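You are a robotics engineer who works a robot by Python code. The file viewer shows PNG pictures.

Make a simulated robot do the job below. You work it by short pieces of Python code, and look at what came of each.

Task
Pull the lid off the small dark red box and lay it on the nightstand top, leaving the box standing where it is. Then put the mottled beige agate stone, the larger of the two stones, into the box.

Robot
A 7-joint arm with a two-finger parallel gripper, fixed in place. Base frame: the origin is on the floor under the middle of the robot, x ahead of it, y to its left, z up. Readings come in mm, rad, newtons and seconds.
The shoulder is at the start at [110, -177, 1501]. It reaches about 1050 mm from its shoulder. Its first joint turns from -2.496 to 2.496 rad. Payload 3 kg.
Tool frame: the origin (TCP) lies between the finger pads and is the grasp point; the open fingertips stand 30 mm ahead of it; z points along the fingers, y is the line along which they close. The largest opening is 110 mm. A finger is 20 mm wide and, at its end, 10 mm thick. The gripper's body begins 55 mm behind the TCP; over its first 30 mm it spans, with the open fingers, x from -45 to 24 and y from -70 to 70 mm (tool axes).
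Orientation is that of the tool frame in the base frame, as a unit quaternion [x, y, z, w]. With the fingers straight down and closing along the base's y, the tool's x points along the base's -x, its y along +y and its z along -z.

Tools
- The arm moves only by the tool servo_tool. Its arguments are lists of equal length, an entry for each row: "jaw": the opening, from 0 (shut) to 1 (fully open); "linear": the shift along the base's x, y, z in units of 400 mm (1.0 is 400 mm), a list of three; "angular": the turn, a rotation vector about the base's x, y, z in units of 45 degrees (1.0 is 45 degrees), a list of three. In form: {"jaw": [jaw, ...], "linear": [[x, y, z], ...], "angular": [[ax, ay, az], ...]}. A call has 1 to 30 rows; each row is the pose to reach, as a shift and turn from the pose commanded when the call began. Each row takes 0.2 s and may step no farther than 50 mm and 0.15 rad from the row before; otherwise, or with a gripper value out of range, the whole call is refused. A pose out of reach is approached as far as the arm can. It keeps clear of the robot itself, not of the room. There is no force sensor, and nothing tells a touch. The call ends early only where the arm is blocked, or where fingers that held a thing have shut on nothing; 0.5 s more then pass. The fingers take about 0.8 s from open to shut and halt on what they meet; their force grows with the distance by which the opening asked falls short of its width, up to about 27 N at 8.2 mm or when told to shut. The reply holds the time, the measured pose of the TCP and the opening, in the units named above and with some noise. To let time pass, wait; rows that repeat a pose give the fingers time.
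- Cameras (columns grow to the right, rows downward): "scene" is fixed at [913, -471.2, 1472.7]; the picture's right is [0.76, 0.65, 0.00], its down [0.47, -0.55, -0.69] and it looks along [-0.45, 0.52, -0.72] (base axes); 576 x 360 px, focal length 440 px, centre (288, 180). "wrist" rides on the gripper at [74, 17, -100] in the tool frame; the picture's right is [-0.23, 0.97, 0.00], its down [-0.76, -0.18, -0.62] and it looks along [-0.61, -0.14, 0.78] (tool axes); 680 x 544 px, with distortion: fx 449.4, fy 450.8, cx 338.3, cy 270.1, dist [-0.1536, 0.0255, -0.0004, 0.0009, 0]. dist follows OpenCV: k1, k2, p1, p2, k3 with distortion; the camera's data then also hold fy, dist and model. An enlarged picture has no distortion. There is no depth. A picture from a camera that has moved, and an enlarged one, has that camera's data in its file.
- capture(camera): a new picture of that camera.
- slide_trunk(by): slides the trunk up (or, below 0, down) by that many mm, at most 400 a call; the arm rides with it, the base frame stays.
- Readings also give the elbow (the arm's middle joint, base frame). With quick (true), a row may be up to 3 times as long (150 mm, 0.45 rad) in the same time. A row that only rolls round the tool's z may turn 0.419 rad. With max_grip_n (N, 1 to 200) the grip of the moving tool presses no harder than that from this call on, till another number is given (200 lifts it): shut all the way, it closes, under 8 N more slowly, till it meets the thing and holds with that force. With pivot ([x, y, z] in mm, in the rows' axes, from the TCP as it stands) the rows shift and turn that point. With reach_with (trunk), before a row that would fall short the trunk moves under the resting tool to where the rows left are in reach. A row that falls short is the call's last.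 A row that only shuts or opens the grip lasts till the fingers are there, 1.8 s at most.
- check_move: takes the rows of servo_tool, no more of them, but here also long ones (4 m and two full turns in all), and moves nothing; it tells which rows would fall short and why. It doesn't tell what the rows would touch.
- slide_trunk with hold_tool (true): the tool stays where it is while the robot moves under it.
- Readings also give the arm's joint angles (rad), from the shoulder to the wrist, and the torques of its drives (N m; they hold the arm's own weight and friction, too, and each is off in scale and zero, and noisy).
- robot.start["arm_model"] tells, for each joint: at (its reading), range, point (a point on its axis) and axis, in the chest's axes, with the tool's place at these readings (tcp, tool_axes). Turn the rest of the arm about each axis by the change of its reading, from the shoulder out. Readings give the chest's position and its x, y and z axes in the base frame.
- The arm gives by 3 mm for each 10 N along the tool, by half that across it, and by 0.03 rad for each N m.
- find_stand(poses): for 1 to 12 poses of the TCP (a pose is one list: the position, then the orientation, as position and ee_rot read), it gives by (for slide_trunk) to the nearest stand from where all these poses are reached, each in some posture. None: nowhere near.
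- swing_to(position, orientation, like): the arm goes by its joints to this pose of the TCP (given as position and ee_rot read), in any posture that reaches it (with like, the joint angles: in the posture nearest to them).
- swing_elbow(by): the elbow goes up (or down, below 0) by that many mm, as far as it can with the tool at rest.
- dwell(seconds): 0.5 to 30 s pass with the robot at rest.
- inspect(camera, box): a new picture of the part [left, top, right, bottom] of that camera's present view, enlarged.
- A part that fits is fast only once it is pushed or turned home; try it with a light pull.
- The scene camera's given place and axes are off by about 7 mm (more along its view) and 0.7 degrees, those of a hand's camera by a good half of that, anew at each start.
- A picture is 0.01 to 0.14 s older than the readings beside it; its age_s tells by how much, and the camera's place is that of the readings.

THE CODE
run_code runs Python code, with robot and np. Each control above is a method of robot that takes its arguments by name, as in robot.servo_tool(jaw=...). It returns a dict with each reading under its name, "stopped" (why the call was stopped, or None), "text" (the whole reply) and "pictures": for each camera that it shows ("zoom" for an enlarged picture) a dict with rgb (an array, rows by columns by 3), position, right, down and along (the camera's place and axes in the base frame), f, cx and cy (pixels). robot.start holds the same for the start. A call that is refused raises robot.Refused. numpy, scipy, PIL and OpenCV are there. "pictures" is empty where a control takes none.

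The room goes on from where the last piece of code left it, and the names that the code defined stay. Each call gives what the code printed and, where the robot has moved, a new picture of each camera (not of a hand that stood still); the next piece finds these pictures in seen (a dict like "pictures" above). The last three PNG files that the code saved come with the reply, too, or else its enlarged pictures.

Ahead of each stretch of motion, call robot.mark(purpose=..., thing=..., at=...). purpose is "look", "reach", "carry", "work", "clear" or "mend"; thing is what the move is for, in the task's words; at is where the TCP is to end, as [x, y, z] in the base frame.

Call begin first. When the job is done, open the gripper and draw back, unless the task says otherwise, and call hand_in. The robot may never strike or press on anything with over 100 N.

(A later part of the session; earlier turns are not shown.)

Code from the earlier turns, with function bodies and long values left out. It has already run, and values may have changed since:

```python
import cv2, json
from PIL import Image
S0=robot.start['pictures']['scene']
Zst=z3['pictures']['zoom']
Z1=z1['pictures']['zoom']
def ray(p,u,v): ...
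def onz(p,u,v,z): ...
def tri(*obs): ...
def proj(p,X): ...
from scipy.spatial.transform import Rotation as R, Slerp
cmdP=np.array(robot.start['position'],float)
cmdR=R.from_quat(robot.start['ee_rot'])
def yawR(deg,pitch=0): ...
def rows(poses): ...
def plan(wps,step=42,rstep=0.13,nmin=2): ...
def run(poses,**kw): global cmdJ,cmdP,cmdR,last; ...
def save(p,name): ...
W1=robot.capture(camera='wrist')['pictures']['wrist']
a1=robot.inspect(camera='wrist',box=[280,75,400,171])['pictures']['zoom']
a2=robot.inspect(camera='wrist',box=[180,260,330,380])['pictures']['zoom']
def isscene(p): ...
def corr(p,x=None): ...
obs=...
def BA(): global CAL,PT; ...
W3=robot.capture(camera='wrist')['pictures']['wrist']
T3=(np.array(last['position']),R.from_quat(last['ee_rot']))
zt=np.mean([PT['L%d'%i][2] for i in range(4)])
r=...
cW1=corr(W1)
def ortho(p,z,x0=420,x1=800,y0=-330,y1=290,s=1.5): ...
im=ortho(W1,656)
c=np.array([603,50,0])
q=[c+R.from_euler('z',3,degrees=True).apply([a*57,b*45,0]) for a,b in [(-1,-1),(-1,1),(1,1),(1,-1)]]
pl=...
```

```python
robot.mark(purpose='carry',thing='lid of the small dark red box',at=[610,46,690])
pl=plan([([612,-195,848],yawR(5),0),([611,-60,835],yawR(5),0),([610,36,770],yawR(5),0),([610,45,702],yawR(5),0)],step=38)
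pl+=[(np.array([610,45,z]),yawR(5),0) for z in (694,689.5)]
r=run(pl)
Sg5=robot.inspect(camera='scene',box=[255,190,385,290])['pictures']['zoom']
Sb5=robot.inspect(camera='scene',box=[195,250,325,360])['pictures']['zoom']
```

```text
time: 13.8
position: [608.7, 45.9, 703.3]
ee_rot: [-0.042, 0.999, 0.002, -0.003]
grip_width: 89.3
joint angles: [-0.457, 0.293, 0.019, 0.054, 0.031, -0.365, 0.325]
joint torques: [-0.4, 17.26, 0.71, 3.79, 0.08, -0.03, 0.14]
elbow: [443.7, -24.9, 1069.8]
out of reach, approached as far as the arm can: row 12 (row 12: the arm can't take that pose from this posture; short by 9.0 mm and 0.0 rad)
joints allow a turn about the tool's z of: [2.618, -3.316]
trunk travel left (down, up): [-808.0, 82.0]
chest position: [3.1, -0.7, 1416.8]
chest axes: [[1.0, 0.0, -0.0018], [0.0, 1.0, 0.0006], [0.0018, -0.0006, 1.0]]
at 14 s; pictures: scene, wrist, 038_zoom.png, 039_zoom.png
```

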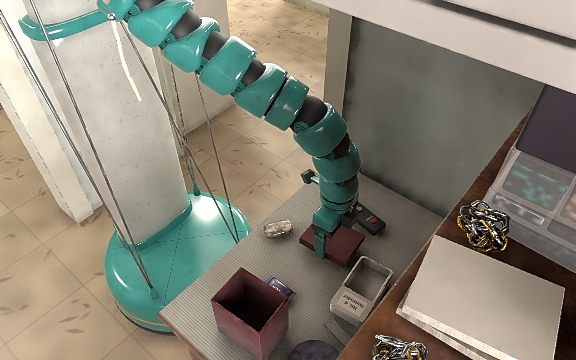

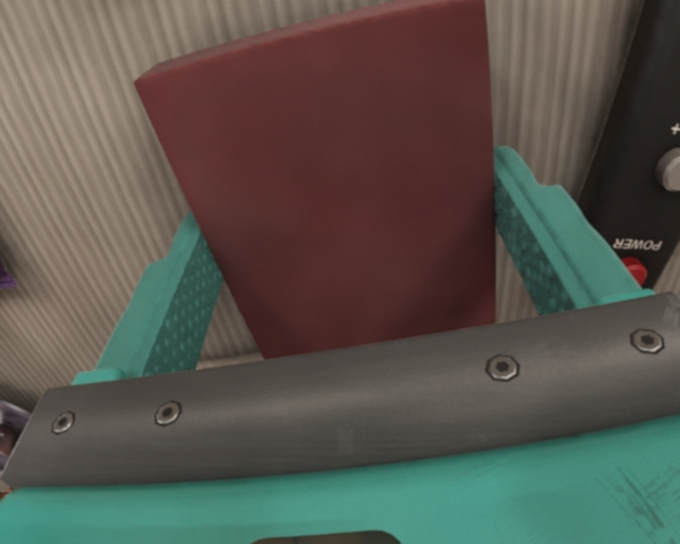

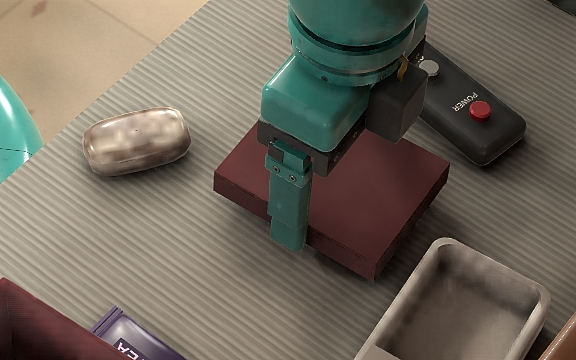

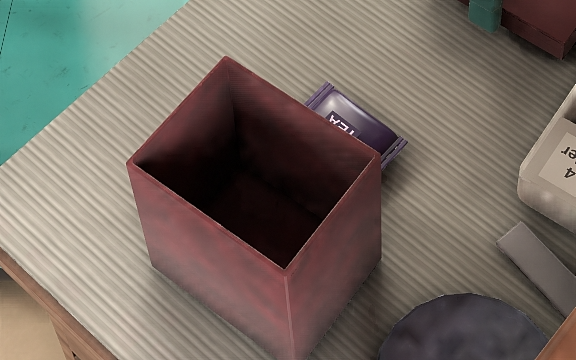

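```python
print(robot.check_move(jaw=[0,0,0],linear=[[0,0,0],[0,0,-0.02],[0,0,-0.05]],angular=[[0,0,0]]*3)['text'])
robot.mark(purpose='carry',thing='lid of the small dark red box',at=[609,46,690])
last=robot.slide_trunk(by=-13.5);print(last['text'])
Sg6=robot.inspect(camera='scene',box=[255,190,385,290])['pictures']['zoom']
```

```text
would fall short: row 2, 3 (row 2: the arm can't take that pose from this posture; short by 5.0 mm and 0.0 rad; the last pose is in reach with the trunk moved by -50.0 mm; with reach_with the robot looks for a place from which the rows are in reach)
time: 14.6
position: [607.2, 45.6, 691.1]
ee_rot: [-0.044, 0.999, 0.001, -0.004]
grip_width: 89.4
joint angles: [-0.443, 0.293, 0.012, 0.056, 0.019, -0.368, 0.33]
joint torques: [-0.41, 16.3, -0.85, -3.37, 0.56, 1.67, 0.06]
elbow: [444.3, -27.8, 1050.8]
trunk travel left (down, up): [-795.0, 95.0]
chest position: [1.9, -0.7, 1402.1]
chest axes: [[1.0, -0.0001, -0.0013], [0.0001, 1.0, 0.0007], [0.0013, -0.0007, 1.0]]
at 15 s; pictures: scene, wrist, 043_zoom.png
```

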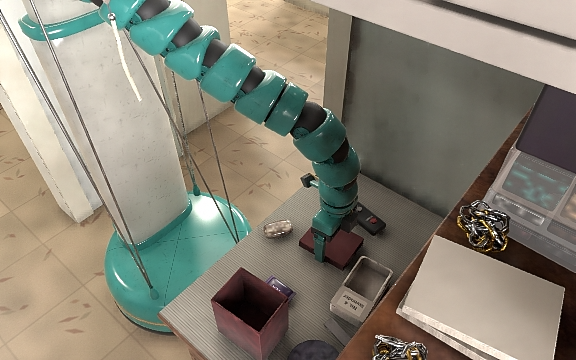

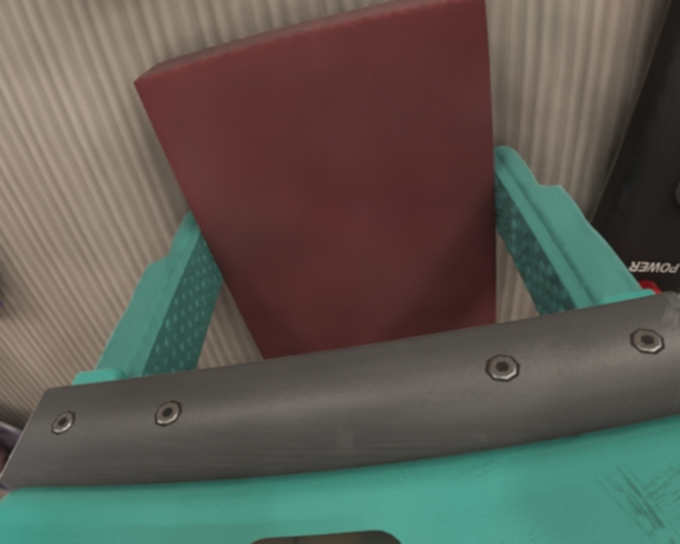

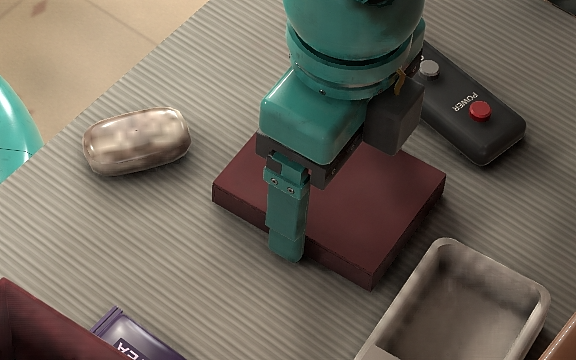

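```python
Sb6=robot.inspect(camera='scene',box=[202,262,298,336])['pictures']['zoom']
acc=np.mean([robot.inspect(camera='scene',box=[202,262,298,336])['pictures']['zoom']['rgb'].astype(float) for i in range(3)],0)
im=np.uint8(np.clip((acc/255)**0.45*330,0,255));im=cv2.resize(im,None,fx=2,fy=2,interpolation=cv2.INTER_CUBIC)
rim=[onz(corr(Sb5),u,v,777.5) for u,v in [(126,163),(225,56),(380,154),(285,273)]]
print(np.round(rim,1),[round(np.linalg.norm(rim[i]-rim[(i+1)%4]),1) for i in range(4)],np.mean(rim,0))
c1=rim[1]+[2,-2,0]
for z in (657,667,677,687,697):
    u,v=proj(corr(Sb6),[c1[0],c1[1],z])*2;cv2.circle(im,(int(u),int(v)),2,(0,255,0),-1)
save(im,'box.png')
```

```text
[[ 563.8 -259.4  777.5]
 [ 556.7 -177.6  777.5]
 [ 662.9 -167.1  777.5]
 [ 669.7 -248.8  777.5]] [np.float64(82.1), np.float64(106.7), np.float64(82.0), np.float64(106.4)] [ 613.28720103 -213.21732085  777.5       ]
at 15 s; pictures: box.png
```

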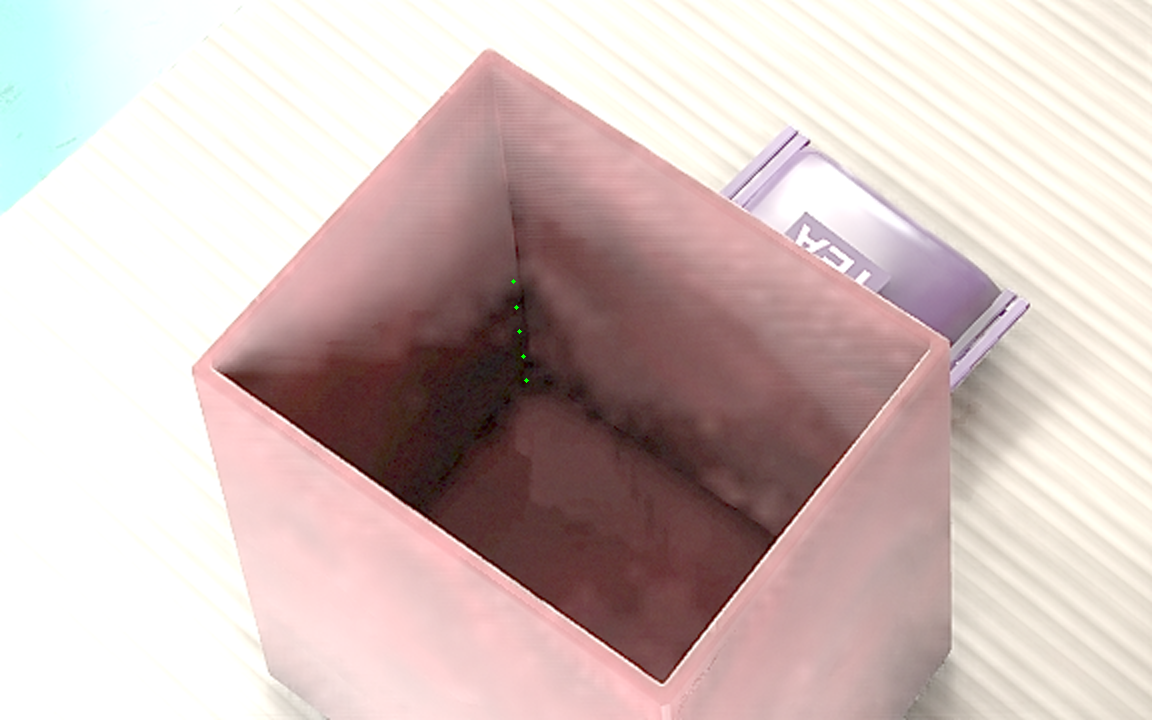

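```python
cmdP=np.array([608.3,45.3,690.0]);cmdR=yawR(5);cmdJ=0.0
psi=56.;th=50.
u=np.array([np.cos(np.radians(psi)),np.sin(np.radians(psi)),0]);cS=np.array([492,-1.5,656.])
Rg=yawR(psi,-th);print(Rg.as_matrix().round(2))
def graspP(cS,Rg,u,s0=-16.5,h=2.5):return cS+s0*u+[0,0,h]-Rg.apply([10,0,30])
G=graspP(cS,Rg,u);pre=G-12*u+[0,0,42];print(G,pre)
cmdJ=0.95
up=[(cmdP+[0,0,dz],cmdR,0.95) for dz in (12,36)]
sv=(cmdP,cmdR);cmdP=up[-1][0]
mid=Slerp([0,1],R.concatenate([cmdR,Rg]))
ap=plan([([560,18,755],mid(0.35),0.85),(pre,Rg,0.64)])
cmdP=sv[0]
Rb=yawR(95.3)
full=up+ap+[(G,Rg,0.64),(G+[0,0,80],Rg,0),([560,-140,870],yawR(80,-15),0),([613,-218,870],Rb,0),([613,-218,800],Rb,0),([613,-218,724],Rb,0)]
print(len(up+ap),robot.check_move(**rows(full))['text'])
print(robot.find_stand(poses=[list(map(float,p))+r.as_quat().tolist() for p,r,j in full[-7:]])['text'])
for p,r,j in ap+[(G,Rg,0.64)]:print(p.round(),'tip',(p+r.apply([10,0,30])).round(),'cam',(p+r.apply([95,17,-90])).round())
```

```text
[[-0.36 -0.83  0.43]
 [-0.53  0.56  0.64]
 [-0.77  0.   -0.64]]
[473.5167413  -28.90255792 685.44407272] [466.80642646 -38.85100879 727.44407272]
13 every row is in reach
by: -100.0
[601.  42. 732.] tip [593.  41. 702.] cam [502.  44. 819.]
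[588.  34. 744.] tip [581.  34. 713.] cam [482.  24. 822.]
[574.  26. 752.] tip [570.  27. 720.] cam [464.   4. 821.]
[560.  18. 755.] tip [558.  20. 724.] cam [447. -16. 814.]
[546.  10. 755.] tip [546.  14. 723.] cam [432. -37. 803.]
[532.   1. 754.] tip [534.   7. 723.] cam [419. -56. 791.]
[518.  -7. 752.] tip [522.  -0. 722.] cam [408. -76. 778.]
[503. -16. 748.] tip [509.  -7. 719.] cam [398. -94. 762.]
[489. -25. 742.] tip [496. -14. 713.] cam [ 390. -112.  744.]
[474. -34. 733.] tip [483. -21. 706.] cam [ 383. -129.  724.]
[467. -39. 727.] tip [476. -25. 700.] cam [ 380. -137.  713.]
[474. -29. 685.] tip [483. -15. 658.] cam [ 387. -127.  671.]
at 15 s; pictures: scene, wrist
```

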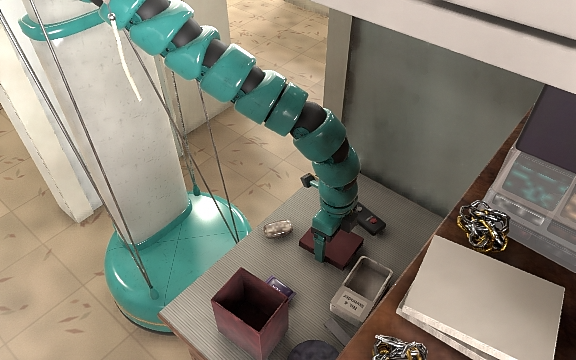

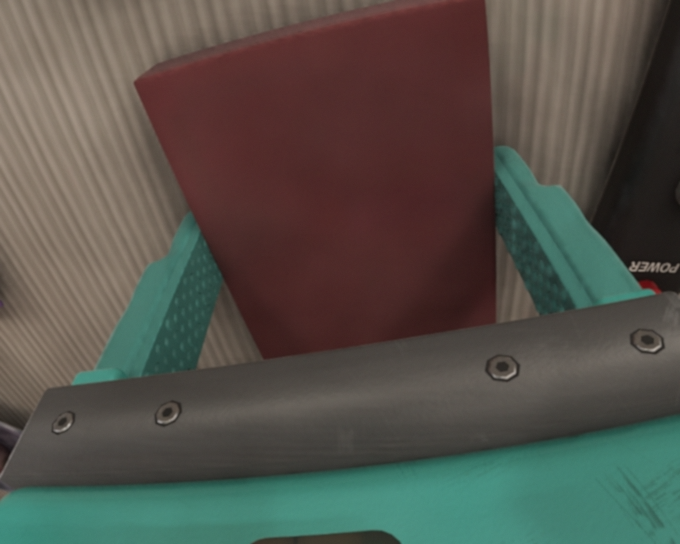

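```python
robot.mark(purpose='clear',thing='lid of the small dark red box',at=[608,45,690])
r=run([(cmdP,cmdR,0.95)])
robot.mark(purpose='reach',thing='mottled beige agate stone',at=G.round().tolist())
r=run(up+ap)
W4=robot.capture(camera='wrist')['pictures']['wrist'];T4=(np.array(last['position']),R.from_quat(last['ee_rot']))
print(T4[0]-cmdP,(T4[1]*cmdR.inv()).as_rotvec())
Sg7=robot.inspect(camera='scene',box=[205,170,375,290])['pictures']['zoom']
```

```text
time: 15.6
position: [607.6, 47.2, 688.2]
ee_rot: [-0.044, 0.999, 0.001, -0.001]
grip_width: 104.4
joint angles: [-0.445, 0.29, 0.012, 0.059, 0.019, -0.368, 0.332]
joint torques: [-0.38, 11.25, 0.29, -0.91, 0.24, -0.69, 0.19]
elbow: [443.8, -24.7, 1049.9]
joints allow a turn about the tool's z of: [2.618, -3.316]
trunk travel left (down, up): [-795.0, 95.0]
chest position: [2.2, -0.6, 1401.9]
chest axes: [[1.0, 0.0, -0.0017], [0.0, 1.0, 0.0006], [0.0017, -0.0006, 1.0]]
time: 19.7
position: [465.4, -37.1, 726.8]
ee_rot: [-0.426, 0.801, 0.198, 0.372]
grip_width: 69.6
joint angles: [-0.318, -0.086, 0.229, 0.394, 1.229, -0.243, -1.091]
joint torques: [0.23, 5.48, 2.96, 4.21, 1.1, 0.33, 0.11]
elbow: [175.0, -262.3, 946.3]
joints allow a turn about the tool's z of: [6.283, -5.411]
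trunk travel left (down, up): [-795.0, 95.0]
chest position: [0.5, -1.6, 1401.5]
chest axes: [[1.0, 0.0, -0.0007], [0.0, 1.0, 0.0015], [0.0007, -0.0015, 1.0]]
[-1.40642646  1.75100879 -0.64407272] [-0.00232185  0.00186931  0.00031345]
at 20 s; pictures: scene, wrist, 055_zoom.png
```

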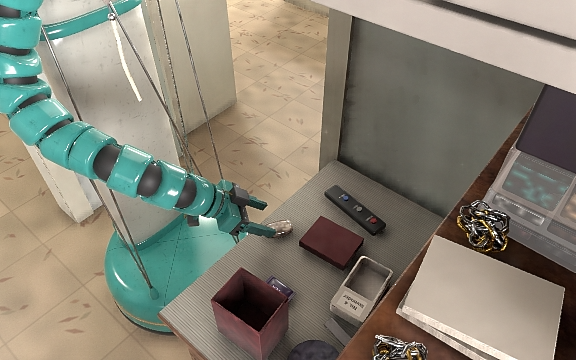

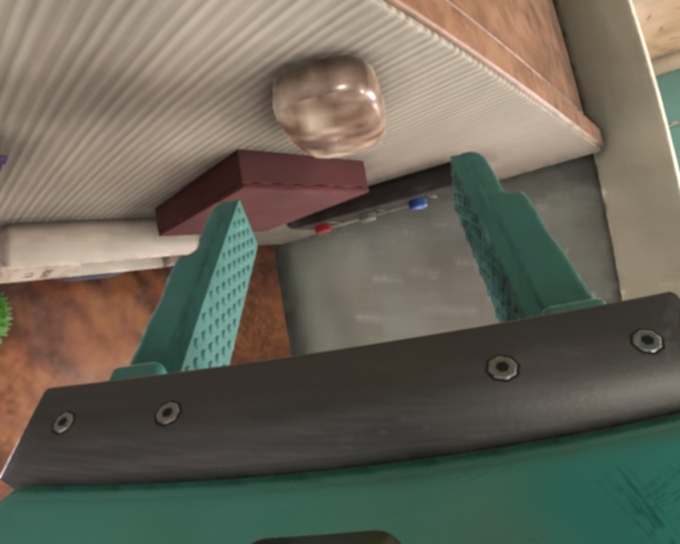

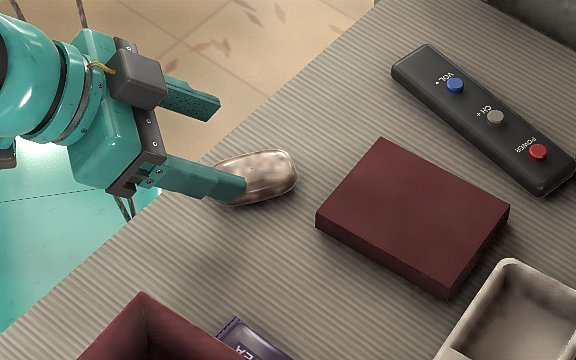

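```python
c1=robot.inspect(camera='wrist',box=[215,30,440,210])['pictures']['zoom']
print('lid base corner',tri((corr(W4),238,150),(corr(Sg7),315,226)))
print('lid top corner',tri((corr(W4),242,186),(corr(Sg7),315,211)))
print('lid top corner2',tri((corr(W4),368,191),(corr(Sg7),382,136)))
print('blue',proj(corr(W4),PT['blue']),'red',proj(corr(W4),PT['red']),'dot',proj(corr(c1),PT['dot']))
v=np.array([-u[1],u[0],0])
im=c1['rgb'].copy()
for s in (-25,0,25):
    q=[proj(corr(c1),cS+s*u+a*20.5*v+[0,0,h]) for a,h in [(-1,0),(1,0),(1,21),(-1,21)]]
    cv2.polylines(im,[np.int32(q)],True,(0,255,0),1)
save(im,'o.png');save(c1,'c1.png')
```

```text
lid base corner (array([554.7,  -0.9, 659.1]), [0.6, 0.6])
lid top corner (array([554.5,  -1.6, 677.7]), [0.2, 0.2])
lid top corner2 (array([547.9,  88.6, 678. ]), [0.7, 0.7])
blue [416.13667728 206.99389454] red [320.78201402 232.31156351] dot [363.57796535 338.5764887 ]
at 20 s; pictures: o.png, c1.png
```

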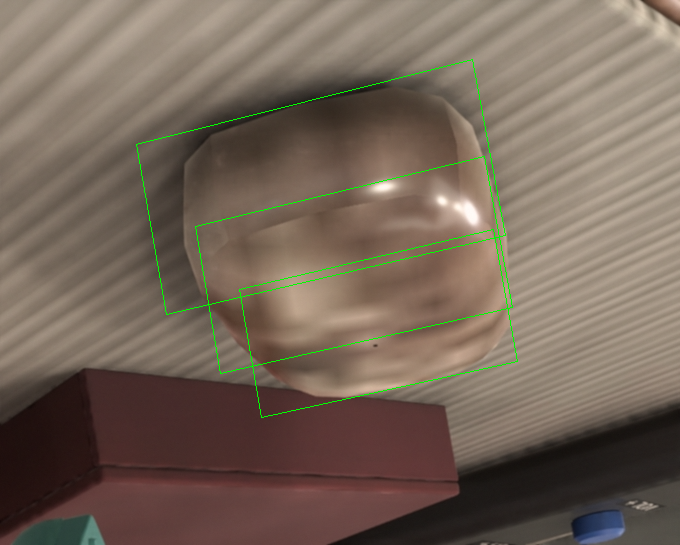

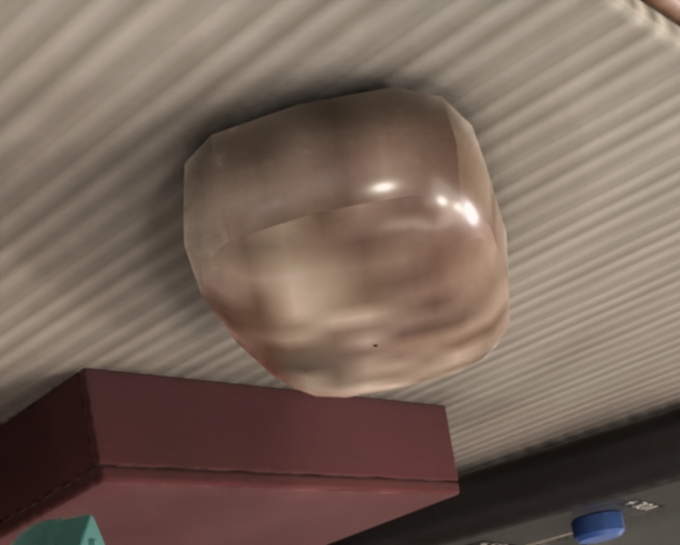

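```python
obs['dot'].append((c1,375,345))
obs['lb']=[(c1,84,369),(Sg7,315,226)]
obs['lt']=[(c1,101,477),(Sg7,315,211)]
obs['lt2']=[(c1,459,493),(Sg7,382,136)]
obs['blue'].append((W4,419,208));obs['red'].append((W4,323,233))
obs['tc1'].append((W4,604,150))
BA()
for uv in [(238,200),(257,243),(450,158)]:print(uv)
for a in [(10,-34.8,30),(-10,-34.8,30),(10,34.8,30)]:print(proj(corr(W4),T4[0]+T4[1].apply(a)).round(1),proj(corr(Sg7),T4[0]+T4[1].apply(a)).round(1))
```

```text
[ 4.8 -0.6  1.9  7.6  5.5  1.4 -1.8  0.3 -0.4  4.1  3.9 -2.3] 12.245441424071899
blue [559.8 165.8 683.6] [0.1, 0.4, 0.3]
grey [604.4 157.3 682.1] [0.8, 0.6, 1.3]
red [648.4 149.5 683.7] [0.5, 0.5, 1.0, 0.3]
tc1 [442.9 280.4 659.4] [1.5, 1.0, 1.3, 2.6]
tc2 [ 443.1 -312.3  650.4] [0.5, 0.5]
L0 [ 560.6 -262.6  778.4] [0.5, 0.5, 0.9, 0.3, 0.8]
L1 [ 551.7 -173.6  780.8] [0.5, 0.5]
L2 [ 665.6 -164.3  781. ] [0.2, 0.2]
L3 [ 673.7 -253.2  779.9] [0.5, 0.5]
L0low [ 559.7 -263.   760.6] [0.3, 0.9, 0.2, 0.9]
B0 [ 562.6 -258.4  656.7] [0.1, 0.8, 1.0, 0.4]
B2 [ 663.8 -167.7  655.7] [0.5, 0.5]
dot [490.5  -1.8 677.9] [0.5, 0.1, 0.5]
tea1 [ 563.  -102.1  666.5] [0.2, 0.3, 0.1]
tea2 [ 629.8 -102.4  668.2] [0.8, 1.4, 0.4, 1.3]
lb [553.5  -2.  659.3] [0.0, 0.0]
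lt [553.3  -2.4 678.2] [0.0, 0.0]
lt2 [546.7  87.6 678.4] [0.3, 0.3]
(238, 200)
(257, 243)
(450, 158)
[240.3 200.6] [227.6 191.3]
[259.5 247.9] [244.4 174.6]
[448.7 157.5] [205.9 121.1]
at 20 s; pictures: none, as the robot has not moved
```

```python
cS=np.array([490.8,-1.8,658.])
off=np.array([-1,1.3,-0.5])
G=graspP(cS,Rg,u,s0=-14.5,h=3.0);print(G)
robot.mark(purpose='reach',thing='mottled beige agate stone',at=G.round().tolist())
r=run(plan([(G-off,Rg,0.56)],step=15))
print(np.array(r['position'])-G)
W5=robot.capture(camera='wrist')['pictures']['wrist']
r=run([(cmdP,cmdR,0.0)],max_grip_n=22)
W6=robot.capture(camera='wrist')['pictures']['wrist'];T6=(np.array(last['position']),R.from_quat(last['ee_rot']))
Sg8=robot.inspect(camera='scene',box=[225,195,321,255])['pictures']['zoom']
```

```text
[473.43512711 -27.54448277 687.94407272]
time: 20.8
position: [473.2, -28.7, 687.1]
ee_rot: [-0.427, 0.799, 0.198, 0.374]
grip_width: 61.4
joint angles: [-0.347, -0.056, 0.18, 0.335, 1.314, -0.227, -1.321]
joint torques: [-0.95, 6.42, 3.23, 4.06, 1.06, 0.23, 0.14]
elbow: [186.4, -239.5, 927.9]
joints allow a turn about the tool's z of: [6.109, -1.745]
trunk travel left (down, up): [-795.0, 95.0]
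chest position: [0.6, -1.5, 1401.4]
chest axes: [[1.0, 0.0, -0.0008], [0.0, 1.0, 0.0014], [0.0008, -0.0014, 1.0]]
[-0.23512711 -1.15551723 -0.84407272]
time: 22.0
position: [473.5, -28.0, 686.0]
ee_rot: [-0.425, 0.8, 0.199, 0.373]
grip_width: 37.6
joint angles: [-0.347, -0.054, 0.18, 0.333, 1.311, -0.229, -1.312]
joint torques: [-0.35, 5.08, 3.11, 1.83, 0.81, -0.35, 0.24]
elbow: [190.9, -242.2, 930.5]
joints allow a turn about the tool's z of: [6.109, -1.745]
trunk travel left (down, up): [-795.0, 95.0]
chest position: [0.2, -1.5, 1401.5]
chest axes: [[1.0, 0.0, -0.0005], [0.0, 1.0, 0.0014], [0.0005, -0.0014, 1.0]]
at 22 s; pictures: scene, wrist, 062_zoom.png
```

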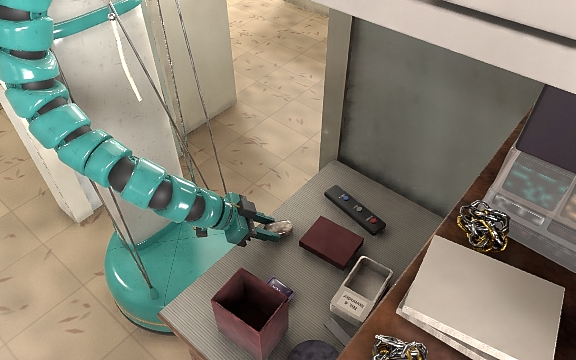

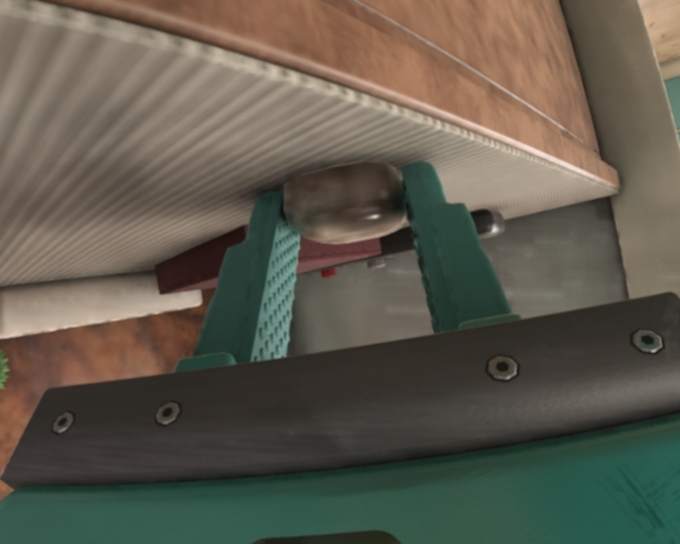

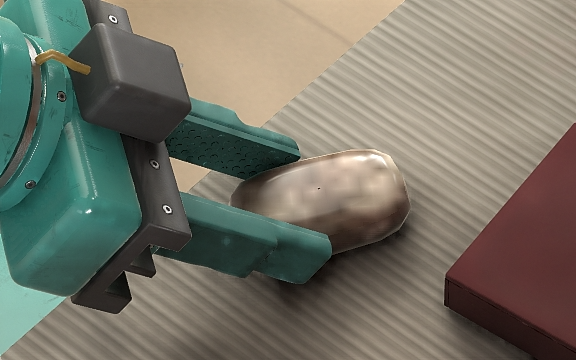

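```python
sT=T6[1].inv().apply(np.array([490.8,-1.8,668])-T6[0]);print('stone in tool',sT)
rim=[onz(corr(Sb5),a,b,777.5) for a,b in [(126,163),(225,56),(380,154),(285,273)]];cB=np.mean(rim,0);print(cB)
Rb=yawR(95.2)
A=cB-Rb.apply([sT[0],0,0]);A[2]=862;print(A)
sl=Slerp([0,1],R.concatenate([Rg,Rb]))
robot.mark(purpose='carry',thing='mottled beige agate stone',at=[round(A[0]),round(A[1]),728])
r=run([(cmdP+[0,0,dz],cmdR,0) for dz in (6,18,32)])
W7=r['pictures'].get('wrist') or robot.capture(camera='wrist')['pictures']['wrist']
g=lambda p:cv2.cvtColor(p['rgb'],cv2.COLOR_RGB2GRAY)
m=cv2.matchTemplate(g(W7)[150:260,275:415],g(W6)[175:235,300:390],cv2.TM_CCOEFF_NORMED);_,sc,_,loc=cv2.minMaxLoc(m);print(sc,loc)
pl=plan([([492,-58,805],sl(0.2),0),([550,-140,868],sl(0.62),0),(A-[0.3,1.5,0],Rb,0)],step=32,rstep=0.11)
ck=robot.check_move(**rows(pl+[(np.r_[A[:2],z],Rb,0) for z in (820,780,750,722)]))['text'];print(ck)
if abs(r['grip_width']-37.6)<1 and abs(loc[0]-25)<5 and abs(loc[1]-25)<5 and 'every row' in ck:
    r=run(pl)
    W8=robot.capture(camera='wrist')['pictures']['wrist'];T8=(np.array(last['position']),R.from_quat(last['ee_rot']))
    Sg9=robot.inspect(camera='scene',box=[165,220,335,345])['pictures']['zoom']
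```

```text
stone in tool [-6.36886622  0.28688944 35.62422262]
[ 612.60255204 -213.3067038   777.5       ]
[ 613.17977882 -219.6493583   862.        ]
time: 23.3
position: [474.1, -30.7, 719.7]
ee_rot: [-0.425, 0.8, 0.2, 0.373]
grip_width: 37.6
joint angles: [-0.332, -0.072, 0.211, 0.379, 1.229, -0.243, -1.127]
joint torques: [-0.13, 7.8, 2.65, 6.12, 1.3, 0.72, 0.11]
elbow: [183.1, -255.5, 939.8]
joints allow a turn about the tool's z of: [6.283, -6.283]
trunk travel left (down, up): [-795.0, 95.0]
chest position: [0.6, -1.5, 1401.4]
chest axes: [[1.0, 0.0, -0.0008], [0.0, 1.0, 0.0015], [0.0008, -0.0015, 1.0]]
0.8984328508377075 (25, 25)
every row is in reach
time: 26.0
position: [611.3, -222.2, 860.5]
ee_rot: [0.738, -0.675, -0.002, -0.001]
grip_width: 37.6
joint angles: [-0.447, 0.124, 0.515, 0.339, 0.972, -0.607, -1.405]
joint torques: [-0.71, 12.78, 8.85, 2.6, 0.07, 0.07, 0.2]
elbow: [398.8, -278.7, 1105.3]
joints allow a turn about the tool's z of: [4.363, -1.571]
trunk travel left (down, up): [-795.0, 95.0]
chest position: [3.4, -2.3, 1402.8]
chest axes: [[1.0, -0.0001, -0.0017], [0.0001, 1.0, 0.0016], [0.0017, -0.0016, 1.0]]
at 26 s; pictures: scene, wrist, 069_zoom.png
```

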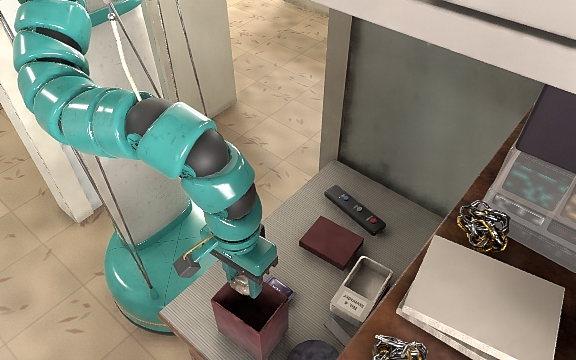

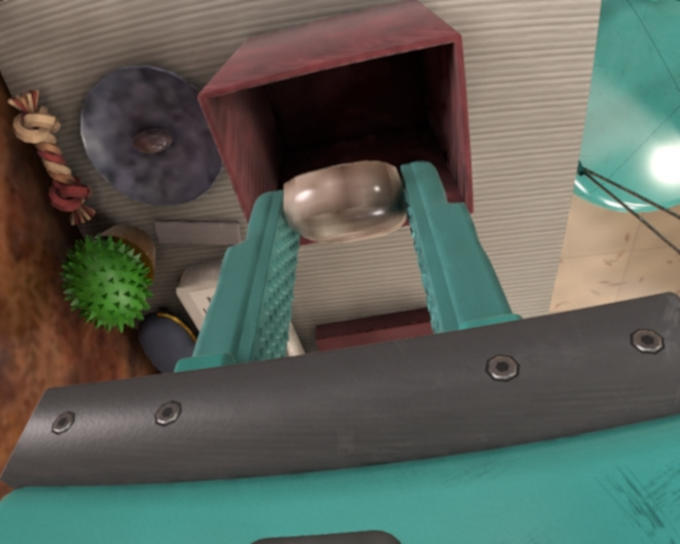

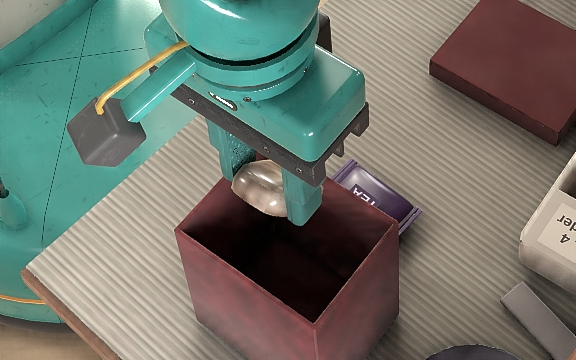

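```python
print(tri((corr(W8),198,96),(corr(Sb5),285,273)),tri((corr(W8),461,35),(corr(Sb5),126,163)))
for uv in [(198,96),(461,35),(473,210),(305,244)]:
    X=onz(corr(W8),*uv,777.5);print(X.round(1),T8[1].inv().apply(X-T8[0]).round(1))
print([T8[1].inv().apply(X-T8[0]).round(1) for X in rim])
t=np.linspace(0,2*np.pi,200);sg=lambda x,e:np.sign(x)*abs(x)**e
for e in (0.6,0.8):
    P=np.array([490.8,-1.8,667.7])+np.outer(35*sg(np.cos(t),e),u)+np.outer(10.5*sg(np.sin(t),e),[0,0,1])
    Q=T6[1].inv().apply(P-T6[0]);print(Q.min(0).round(1),Q.max(0).round(1),Q[Q[:,2].argmax()].round(1))
print(T8[0]-cmdP)
```

```text
(array([ 668.1, -249.5,  774.6]), [1.5, 1.5]) (array([ 558.1, -257.7,  768.2]), [1.2, 1.2])
[ 666.8 -251.7  777.5] [ 34.7 -52.8  82.8]
[ 559.9 -260.7  777.5] [34.2 54.5 82.9]
[ 553.3 -180.9  777.5] [-46.   54.   83.3]
[ 636.3 -172.2  777.5] [-47.2 -29.4  83.2]
[array([33.1, 51.2, 82.9]), array([-48.9,  51.1,  83.3]), array([-49.8, -55.7,  83.1]), array([ 32.1, -55.3,  82.8])]
[-32.1   0.3   6.4] [19.9  0.3 65.2] [-23.6   0.3  65.2]
[-31.    0.3   7.4] [18.7  0.3 64.2] [-24.6   0.3  64.2]
[-1.57977882 -1.0506417  -1.5       ]
at 26 s; pictures: none, as the robot has not moved
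```

```python
robot.mark(purpose='carry',thing='mottled beige agate stone',at=[612,-217,726])
xy=cmdP[:2]+[0.0,4.5]
r=run([(np.r_[xy,z],Rb,0) for z in (853,836,816,796,776,757,742,733,728)])
W9=robot.capture(camera='wrist')['pictures']['wrist']
Sg10=robot.inspect(camera='scene',box=[175,250,325,360])['pictures']['zoom']
```

```text
time: 28.3
position: [611.8, -218.3, 727.0]
ee_rot: [0.737, -0.675, 0.0, 0.0]
grip_width: 37.6
joint angles: [-0.667, 0.15, 0.435, 0.166, 0.777, -0.459, -1.653]
joint torques: [-1.66, 7.51, 6.86, 3.98, 0.33, -0.56, 0.15]
elbow: [408.2, -219.2, 1043.3]
joints allow a turn about the tool's z of: [5.061, -1.222]
trunk travel left (down, up): [-795.0, 95.0]
chest position: [2.5, -2.1, 1401.1]
chest axes: [[1.0, -0.0001, -0.0013], [0.0001, 1.0, 0.0016], [0.0013, -0.0016, 1.0]]
at 28 s; pictures: scene, wrist, 073_zoom.png
```

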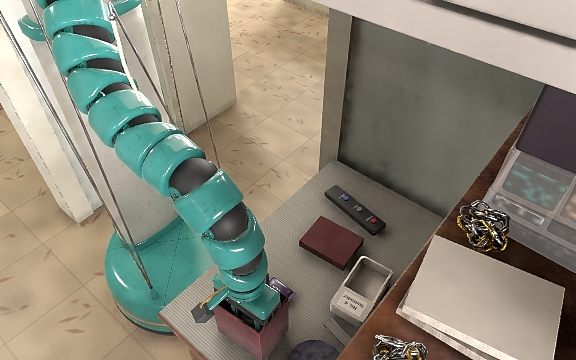

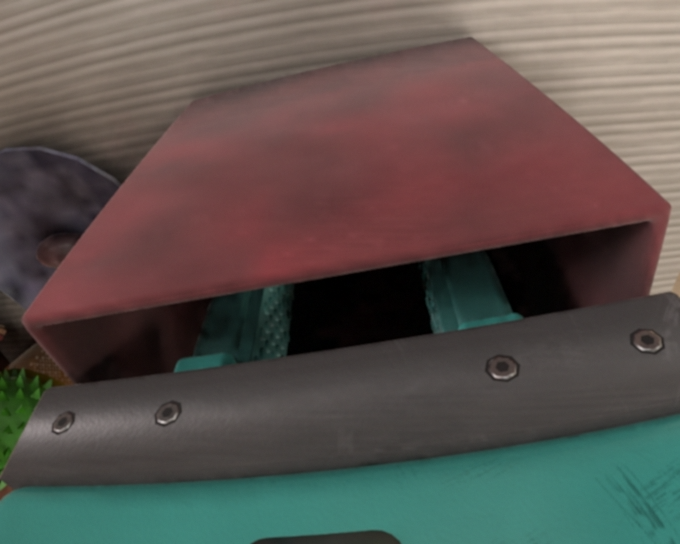

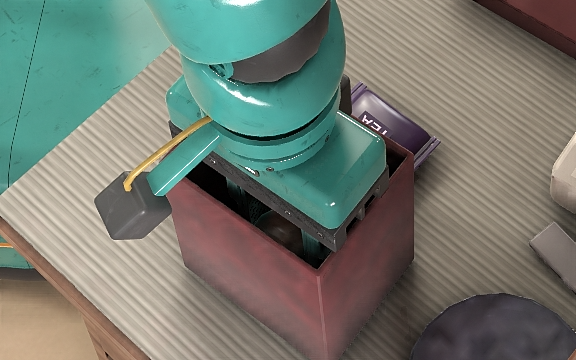

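```python
robot.mark(purpose='clear',thing='mottled beige agate stone',at=[606,-160,905])
r=run([(cmdP,cmdR,0.45),(cmdP,cmdR,0.45)])
pl=[(np.r_[xy,z],Rb,0.45) for z in (738,760,788,818)]+[(np.r_[xy+[-1,8],848],Rb,0.45),(np.r_[xy+[-2,26],875],Rb,0.6),(np.r_[xy+[-4,46],895],Rb,0.8),(np.r_[xy+[-5,56],905],Rb,1.0)]
ck=robot.check_move(**rows(pl))['text'];print(ck)
if r['grip_width']>46 and 'every row' in ck:
    r=run(pl)
    e1=robot.inspect(camera='wrist',box=[180,0,480,240])['pictures']['zoom']
    e2=robot.inspect(camera='scene',box=[150,150,450,360])['pictures']['zoom']
    save(np.uint8(np.clip((e1['rgb']/255)**0.55*290,0,255)),'e1.png');save(np.hstack([Z1['rgb'],e2['rgb']]),'e2.png')
```

```text
time: 29.9
position: [612.5, -217.6, 725.9]
ee_rot: [0.739, -0.674, -0.001, 0.0]
grip_width: 49.4
joint angles: [-0.665, 0.148, 0.433, 0.168, 0.777, -0.459, -1.651]
joint torques: [-0.14, 10.23, 9.44, 2.33, 0.12, 0.02, 0.14]
elbow: [406.4, -218.5, 1046.5]
joints allow a turn about the tool's z of: [5.061, -1.222]
trunk travel left (down, up): [-795.0, 95.0]
chest position: [3.0, -1.8, 1401.0]
chest axes: [[1.0, 0.0, -0.0016], [0.0, 1.0, 0.0014], [0.0016, -0.0014, 1.0]]
every row is in reach
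time: 32.0
position: [605.8, -176.1, 882.6]
ee_rot: [0.739, -0.673, -0.001, 0.001]
grip_width: 109.7
joint angles: [-0.457, 0.126, 0.513, 0.377, 1.004, -0.637, -1.265]
joint torques: [2.46, 10.39, 9.09, -0.98, 0.25, 0.07, 0.09]
elbow: [402.7, -260.2, 1110.2]
joints allow a turn about the tool's z of: [4.189, -1.745]
trunk travel left (down, up): [-792.0, 98.0]
chest position: [2.2, -0.9, 1398.5]
chest axes: [[1.0, 0.0005, -0.0018], [-0.0005, 1.0, 0.0008], [0.0018, -0.0008, 1.0]]
stopped in row 8: the arm was blocked; the commanded pose is now the measured one
STOPPED stopped in row 8: the arm was blocked; the commanded pose is now the measured one
at 32 s; pictures: scene, wrist, e1.png, e2.png
```

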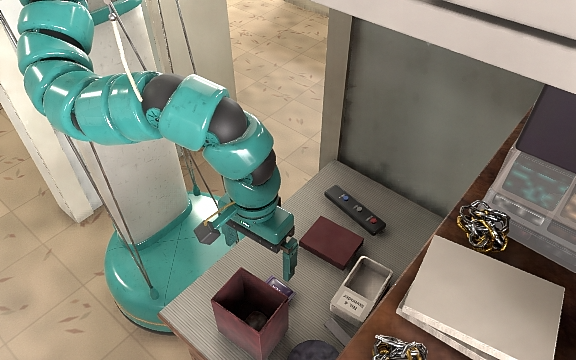

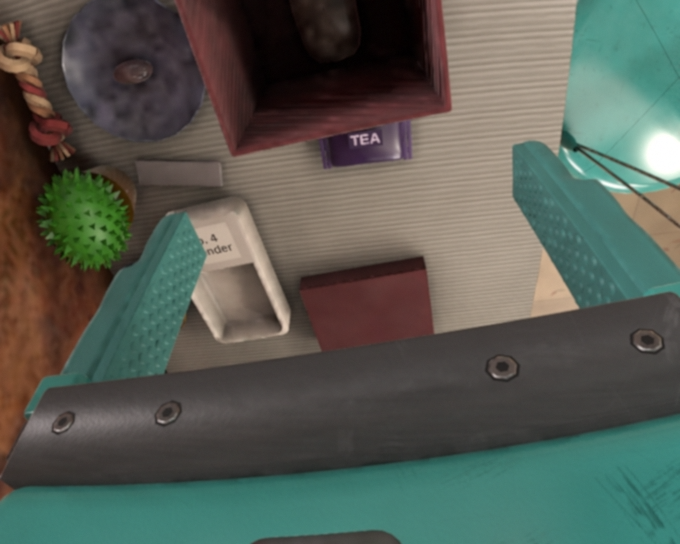

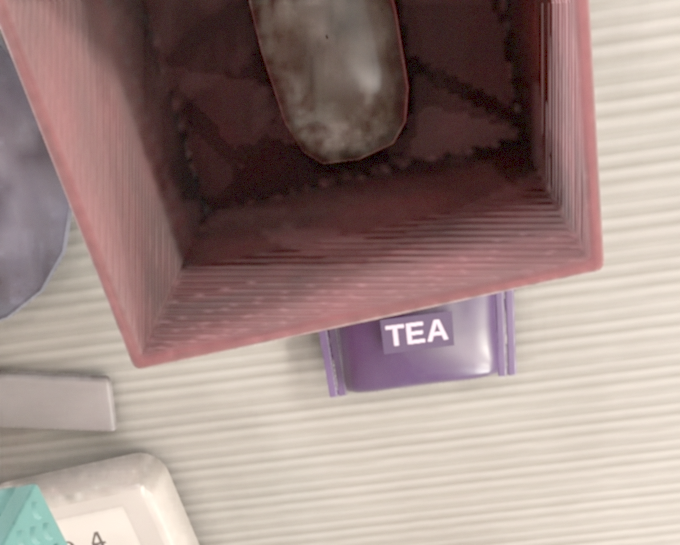

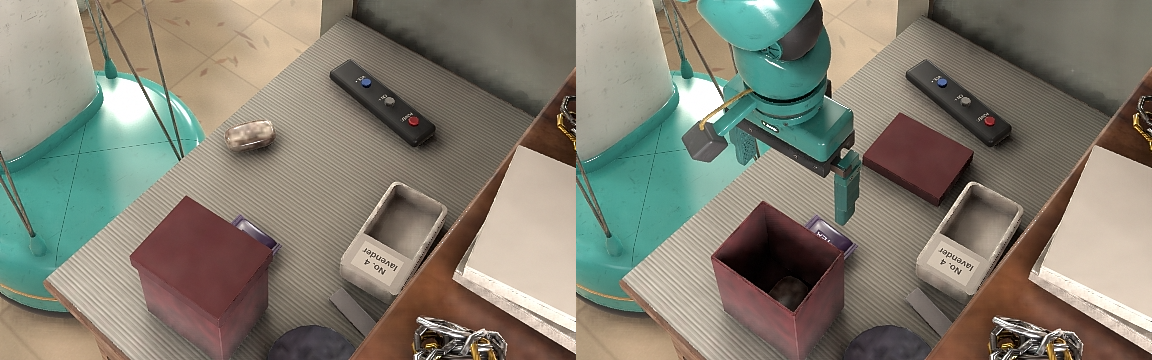

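```python
cmdP=np.array(last['position']);cmdR=R.from_quat(last['ee_rot']);cmdJ=1.0
f1=robot.inspect(camera='scene',box=[0,0,288,180])['pictures']['zoom']
f2=robot.inspect(camera='scene',box=[90,55,210,130])['pictures']['zoom']
Sn=robot.capture(camera='scene')['pictures']['scene']
save(cv2.resize(f1['rgb'],None,fx=1.6,fy=1.6),'f1.png');save(f2,'f2.png')
save(cv2.resize(np.hstack([S0['rgb'][:200,:260],Sn['rgb'][:200,:260]]),None,fx=2.5,fy=2.5,interpolation=cv2.INTER_CUBIC),'f3.png')
print(proj(corr(Sn),last['elbow']),proj(corr(Sn),[110,-177,1488]))
```

```text
[100.11956615 107.89258658] [ -79.44343495 -292.10473815]
at 32 s; pictures: f1.png, f2.png, f3.png
```

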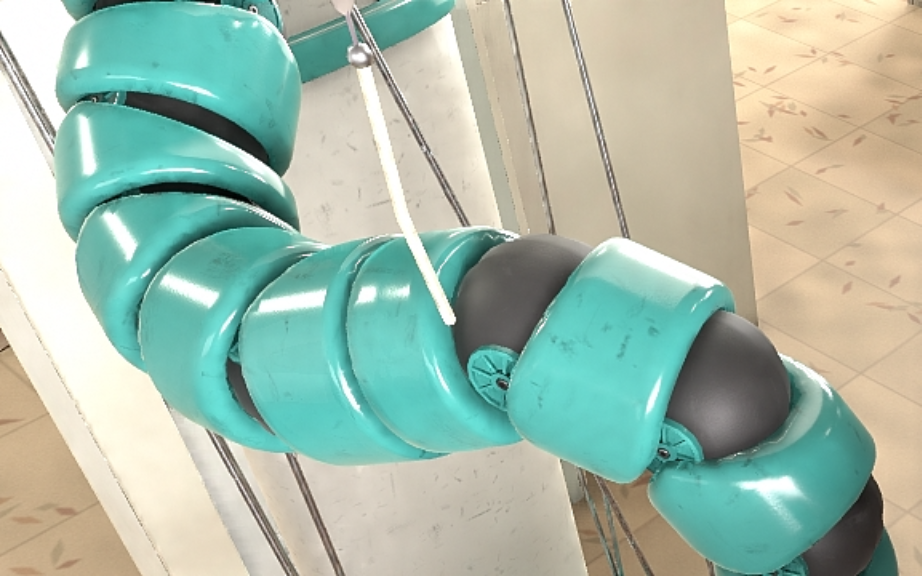

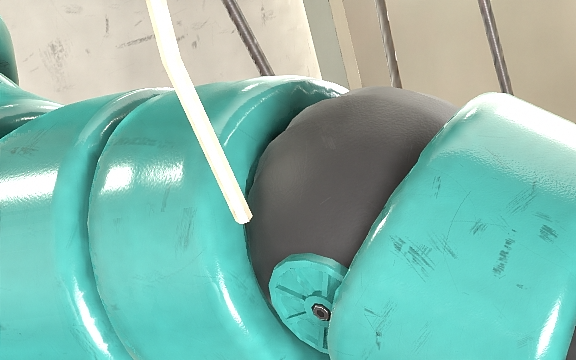

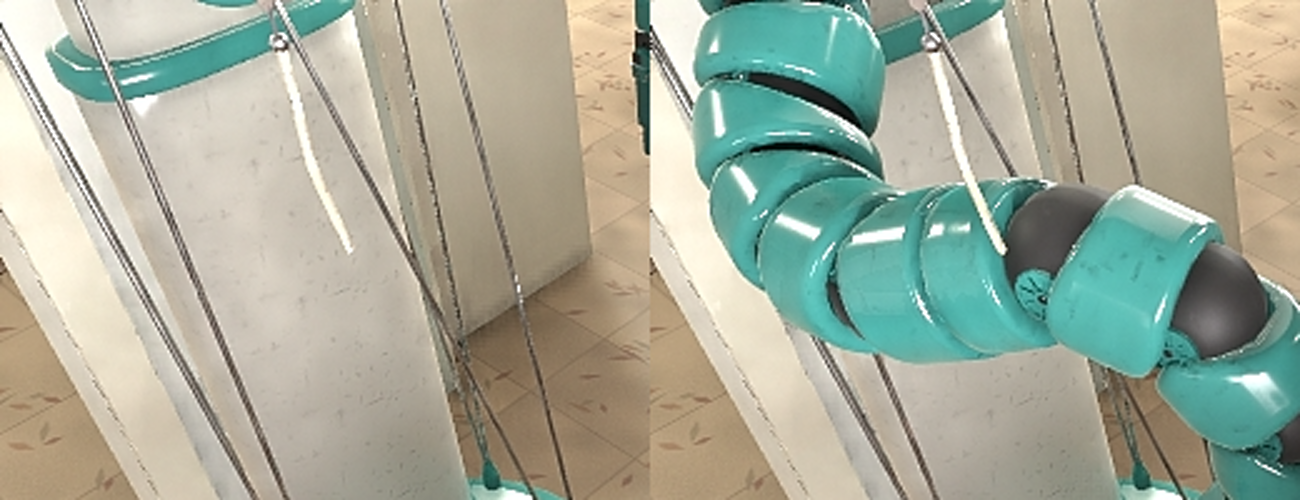

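```python
import glob,os
fs=sorted(glob.glob('**/*scene*.png',recursive=True));print(fs, os.listdir('.')[:100])
ims=[]
for f in fs:
    a=np.array(Image.open(f).convert('RGB'))[:130,80:180];a=cv2.resize(a,None,fx=2,fy=2,interpolation=cv2.INTER_CUBIC);cv2.putText(a,os.path.basename(f)[:3],(2,250),0,0.6,(255,0,0),2);ims.append(a)
if ims:
    while len(ims)%7:ims.append(ims[0]*0)
    save(np.vstack([np.hstack(ims[i:i+7]) for i in range(0,len(ims),7)]),'hist.png')
c=robot.capture(camera='scene');print(c['text'])
```

```text
['pics/000_scene.png', 'pics/001_scene.png', 'pics/012_scene.png', 'pics/015_scene.png', 'pics/023_scene.png', 'pics/030_scene.png', 'pics/034_scene.png', 'pics/036_scene.png', 'pics/040_scene.png', 'pics/044_scene.png', 'pics/051_scene.png', 'pics/056_scene.png', 'pics/063_scene.png', 'pics/070_scene.png', 'pics/074_scene.png', 'pics/080_scene.png', 'pics/083_scene.png'] ['now.json', '.link', 'e2.png', 'f3.png', '.new', '.mark', 'f2.png', '.shown', 'box.png', 'printed.txt', 'c1.png', 'o2.png', 'pics', 'f1.png', 'o.png', 'e1.png']
taken
at 32 s; pictures: hist.png
```

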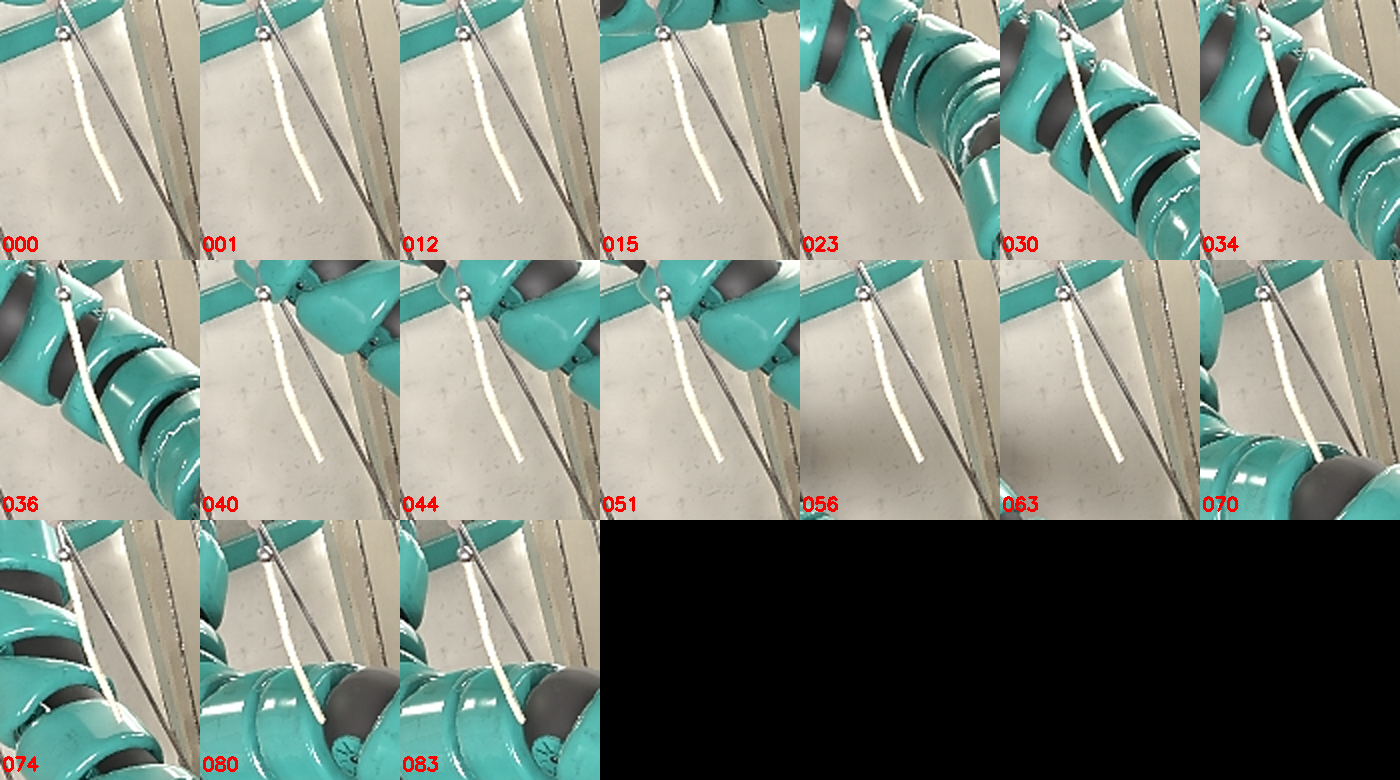

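```python
pl=[(cmdP+d,cmdR,1.0) for d in ([0,0,-8],[0,4,-19],[0,20,-26],[0,45,-28],[0,60,-28])]
ck=robot.check_move(**rows(pl))['text'];print(ck)
if 'every row' in ck:
    robot.mark(purpose='mend',thing='arm clear of the hanging cord',at=pl[-1][0].round().tolist())
    r=run(pl)
Sn=robot.capture(camera='scene')['pictures']['scene']
save(cv2.resize(np.hstack([S0['rgb'][:130,80:180],Sn['rgb'][:130,80:180]]),None,fx=4,fy=4,interpolation=cv2.INTER_CUBIC),'f3.png')
e3=robot.inspect(camera='scene',box=[150,150,450,360])['pictures']['zoom']
save(np.uint8((np.hstack([Z1['rgb'],e3['rgb']])/255)**0.7*255),'e3.png')
```

```text
every row is in reach
time: 33.4
position: [605.5, -117.7, 853.6]
ee_rot: [0.738, -0.675, 0.001, 0.0]
grip_width: 109.7
joint angles: [-0.613, 0.122, 0.487, 0.351, 0.929, -0.613, -1.192]
joint torques: [-0.18, 11.96, 7.39, 2.44, 0.14, 0.0, 0.08]
elbow: [407.8, -219.2, 1092.3]
joints allow a turn about the tool's z of: [4.189, -1.745]
trunk travel left (down, up): [-792.0, 98.0]
chest position: [1.6, -2.1, 1400.6]
chest axes: [[1.0, -0.0002, -0.0015], [0.0002, 1.0, 0.0013], [0.0015, -0.0013, 1.0]]
at 33 s; pictures: scene, wrist, f3.png, e3.png
```

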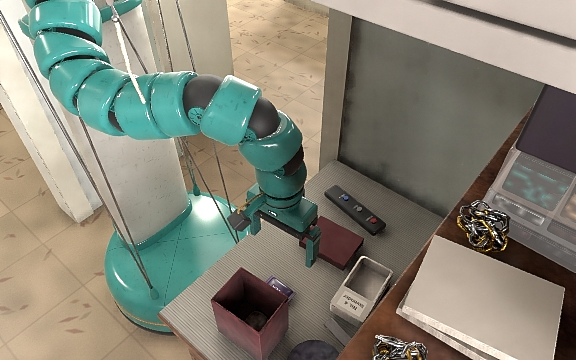

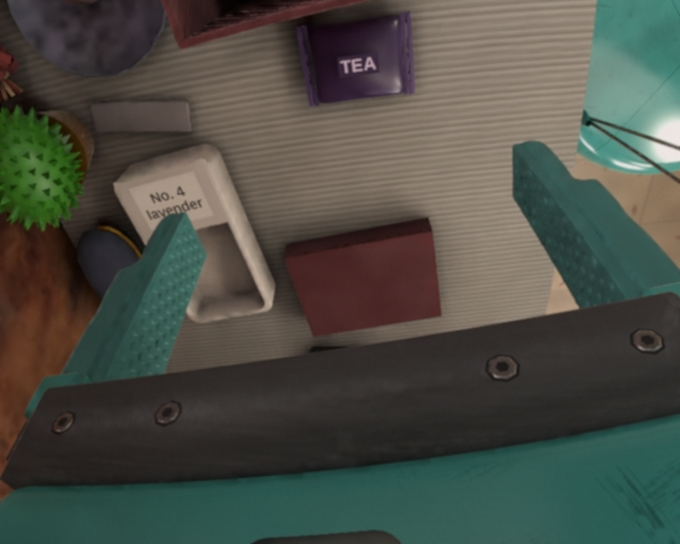

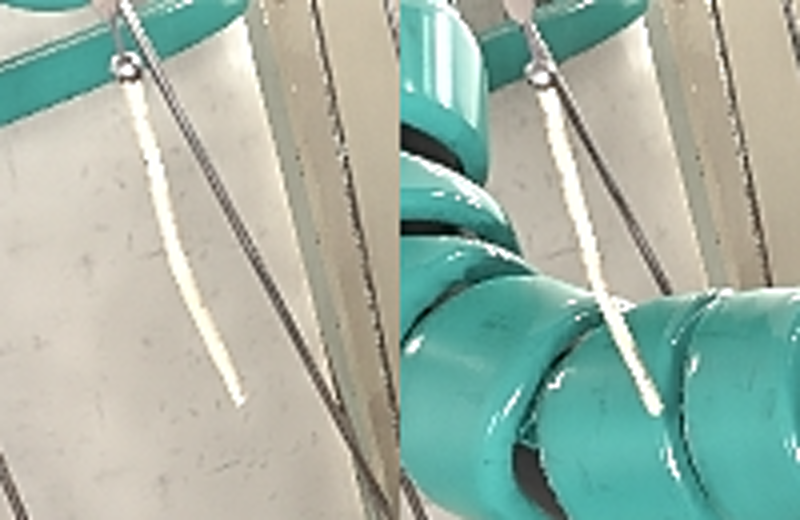

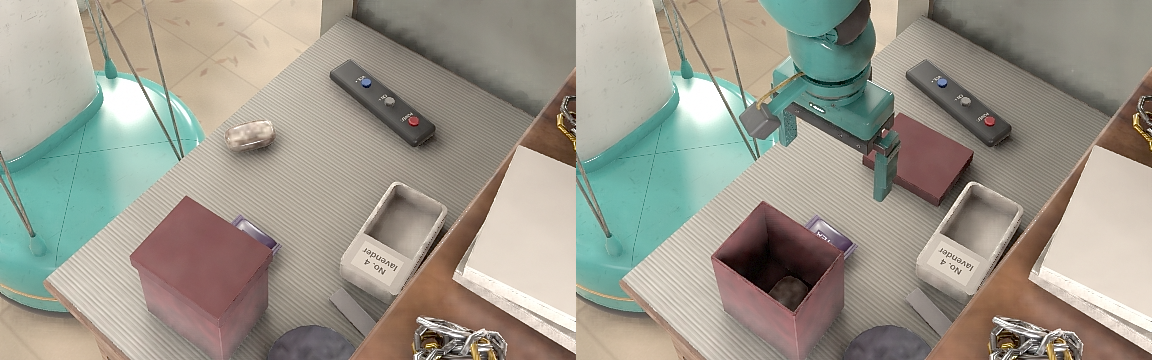

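Request:
hand_in()

```text
Handed in.
```

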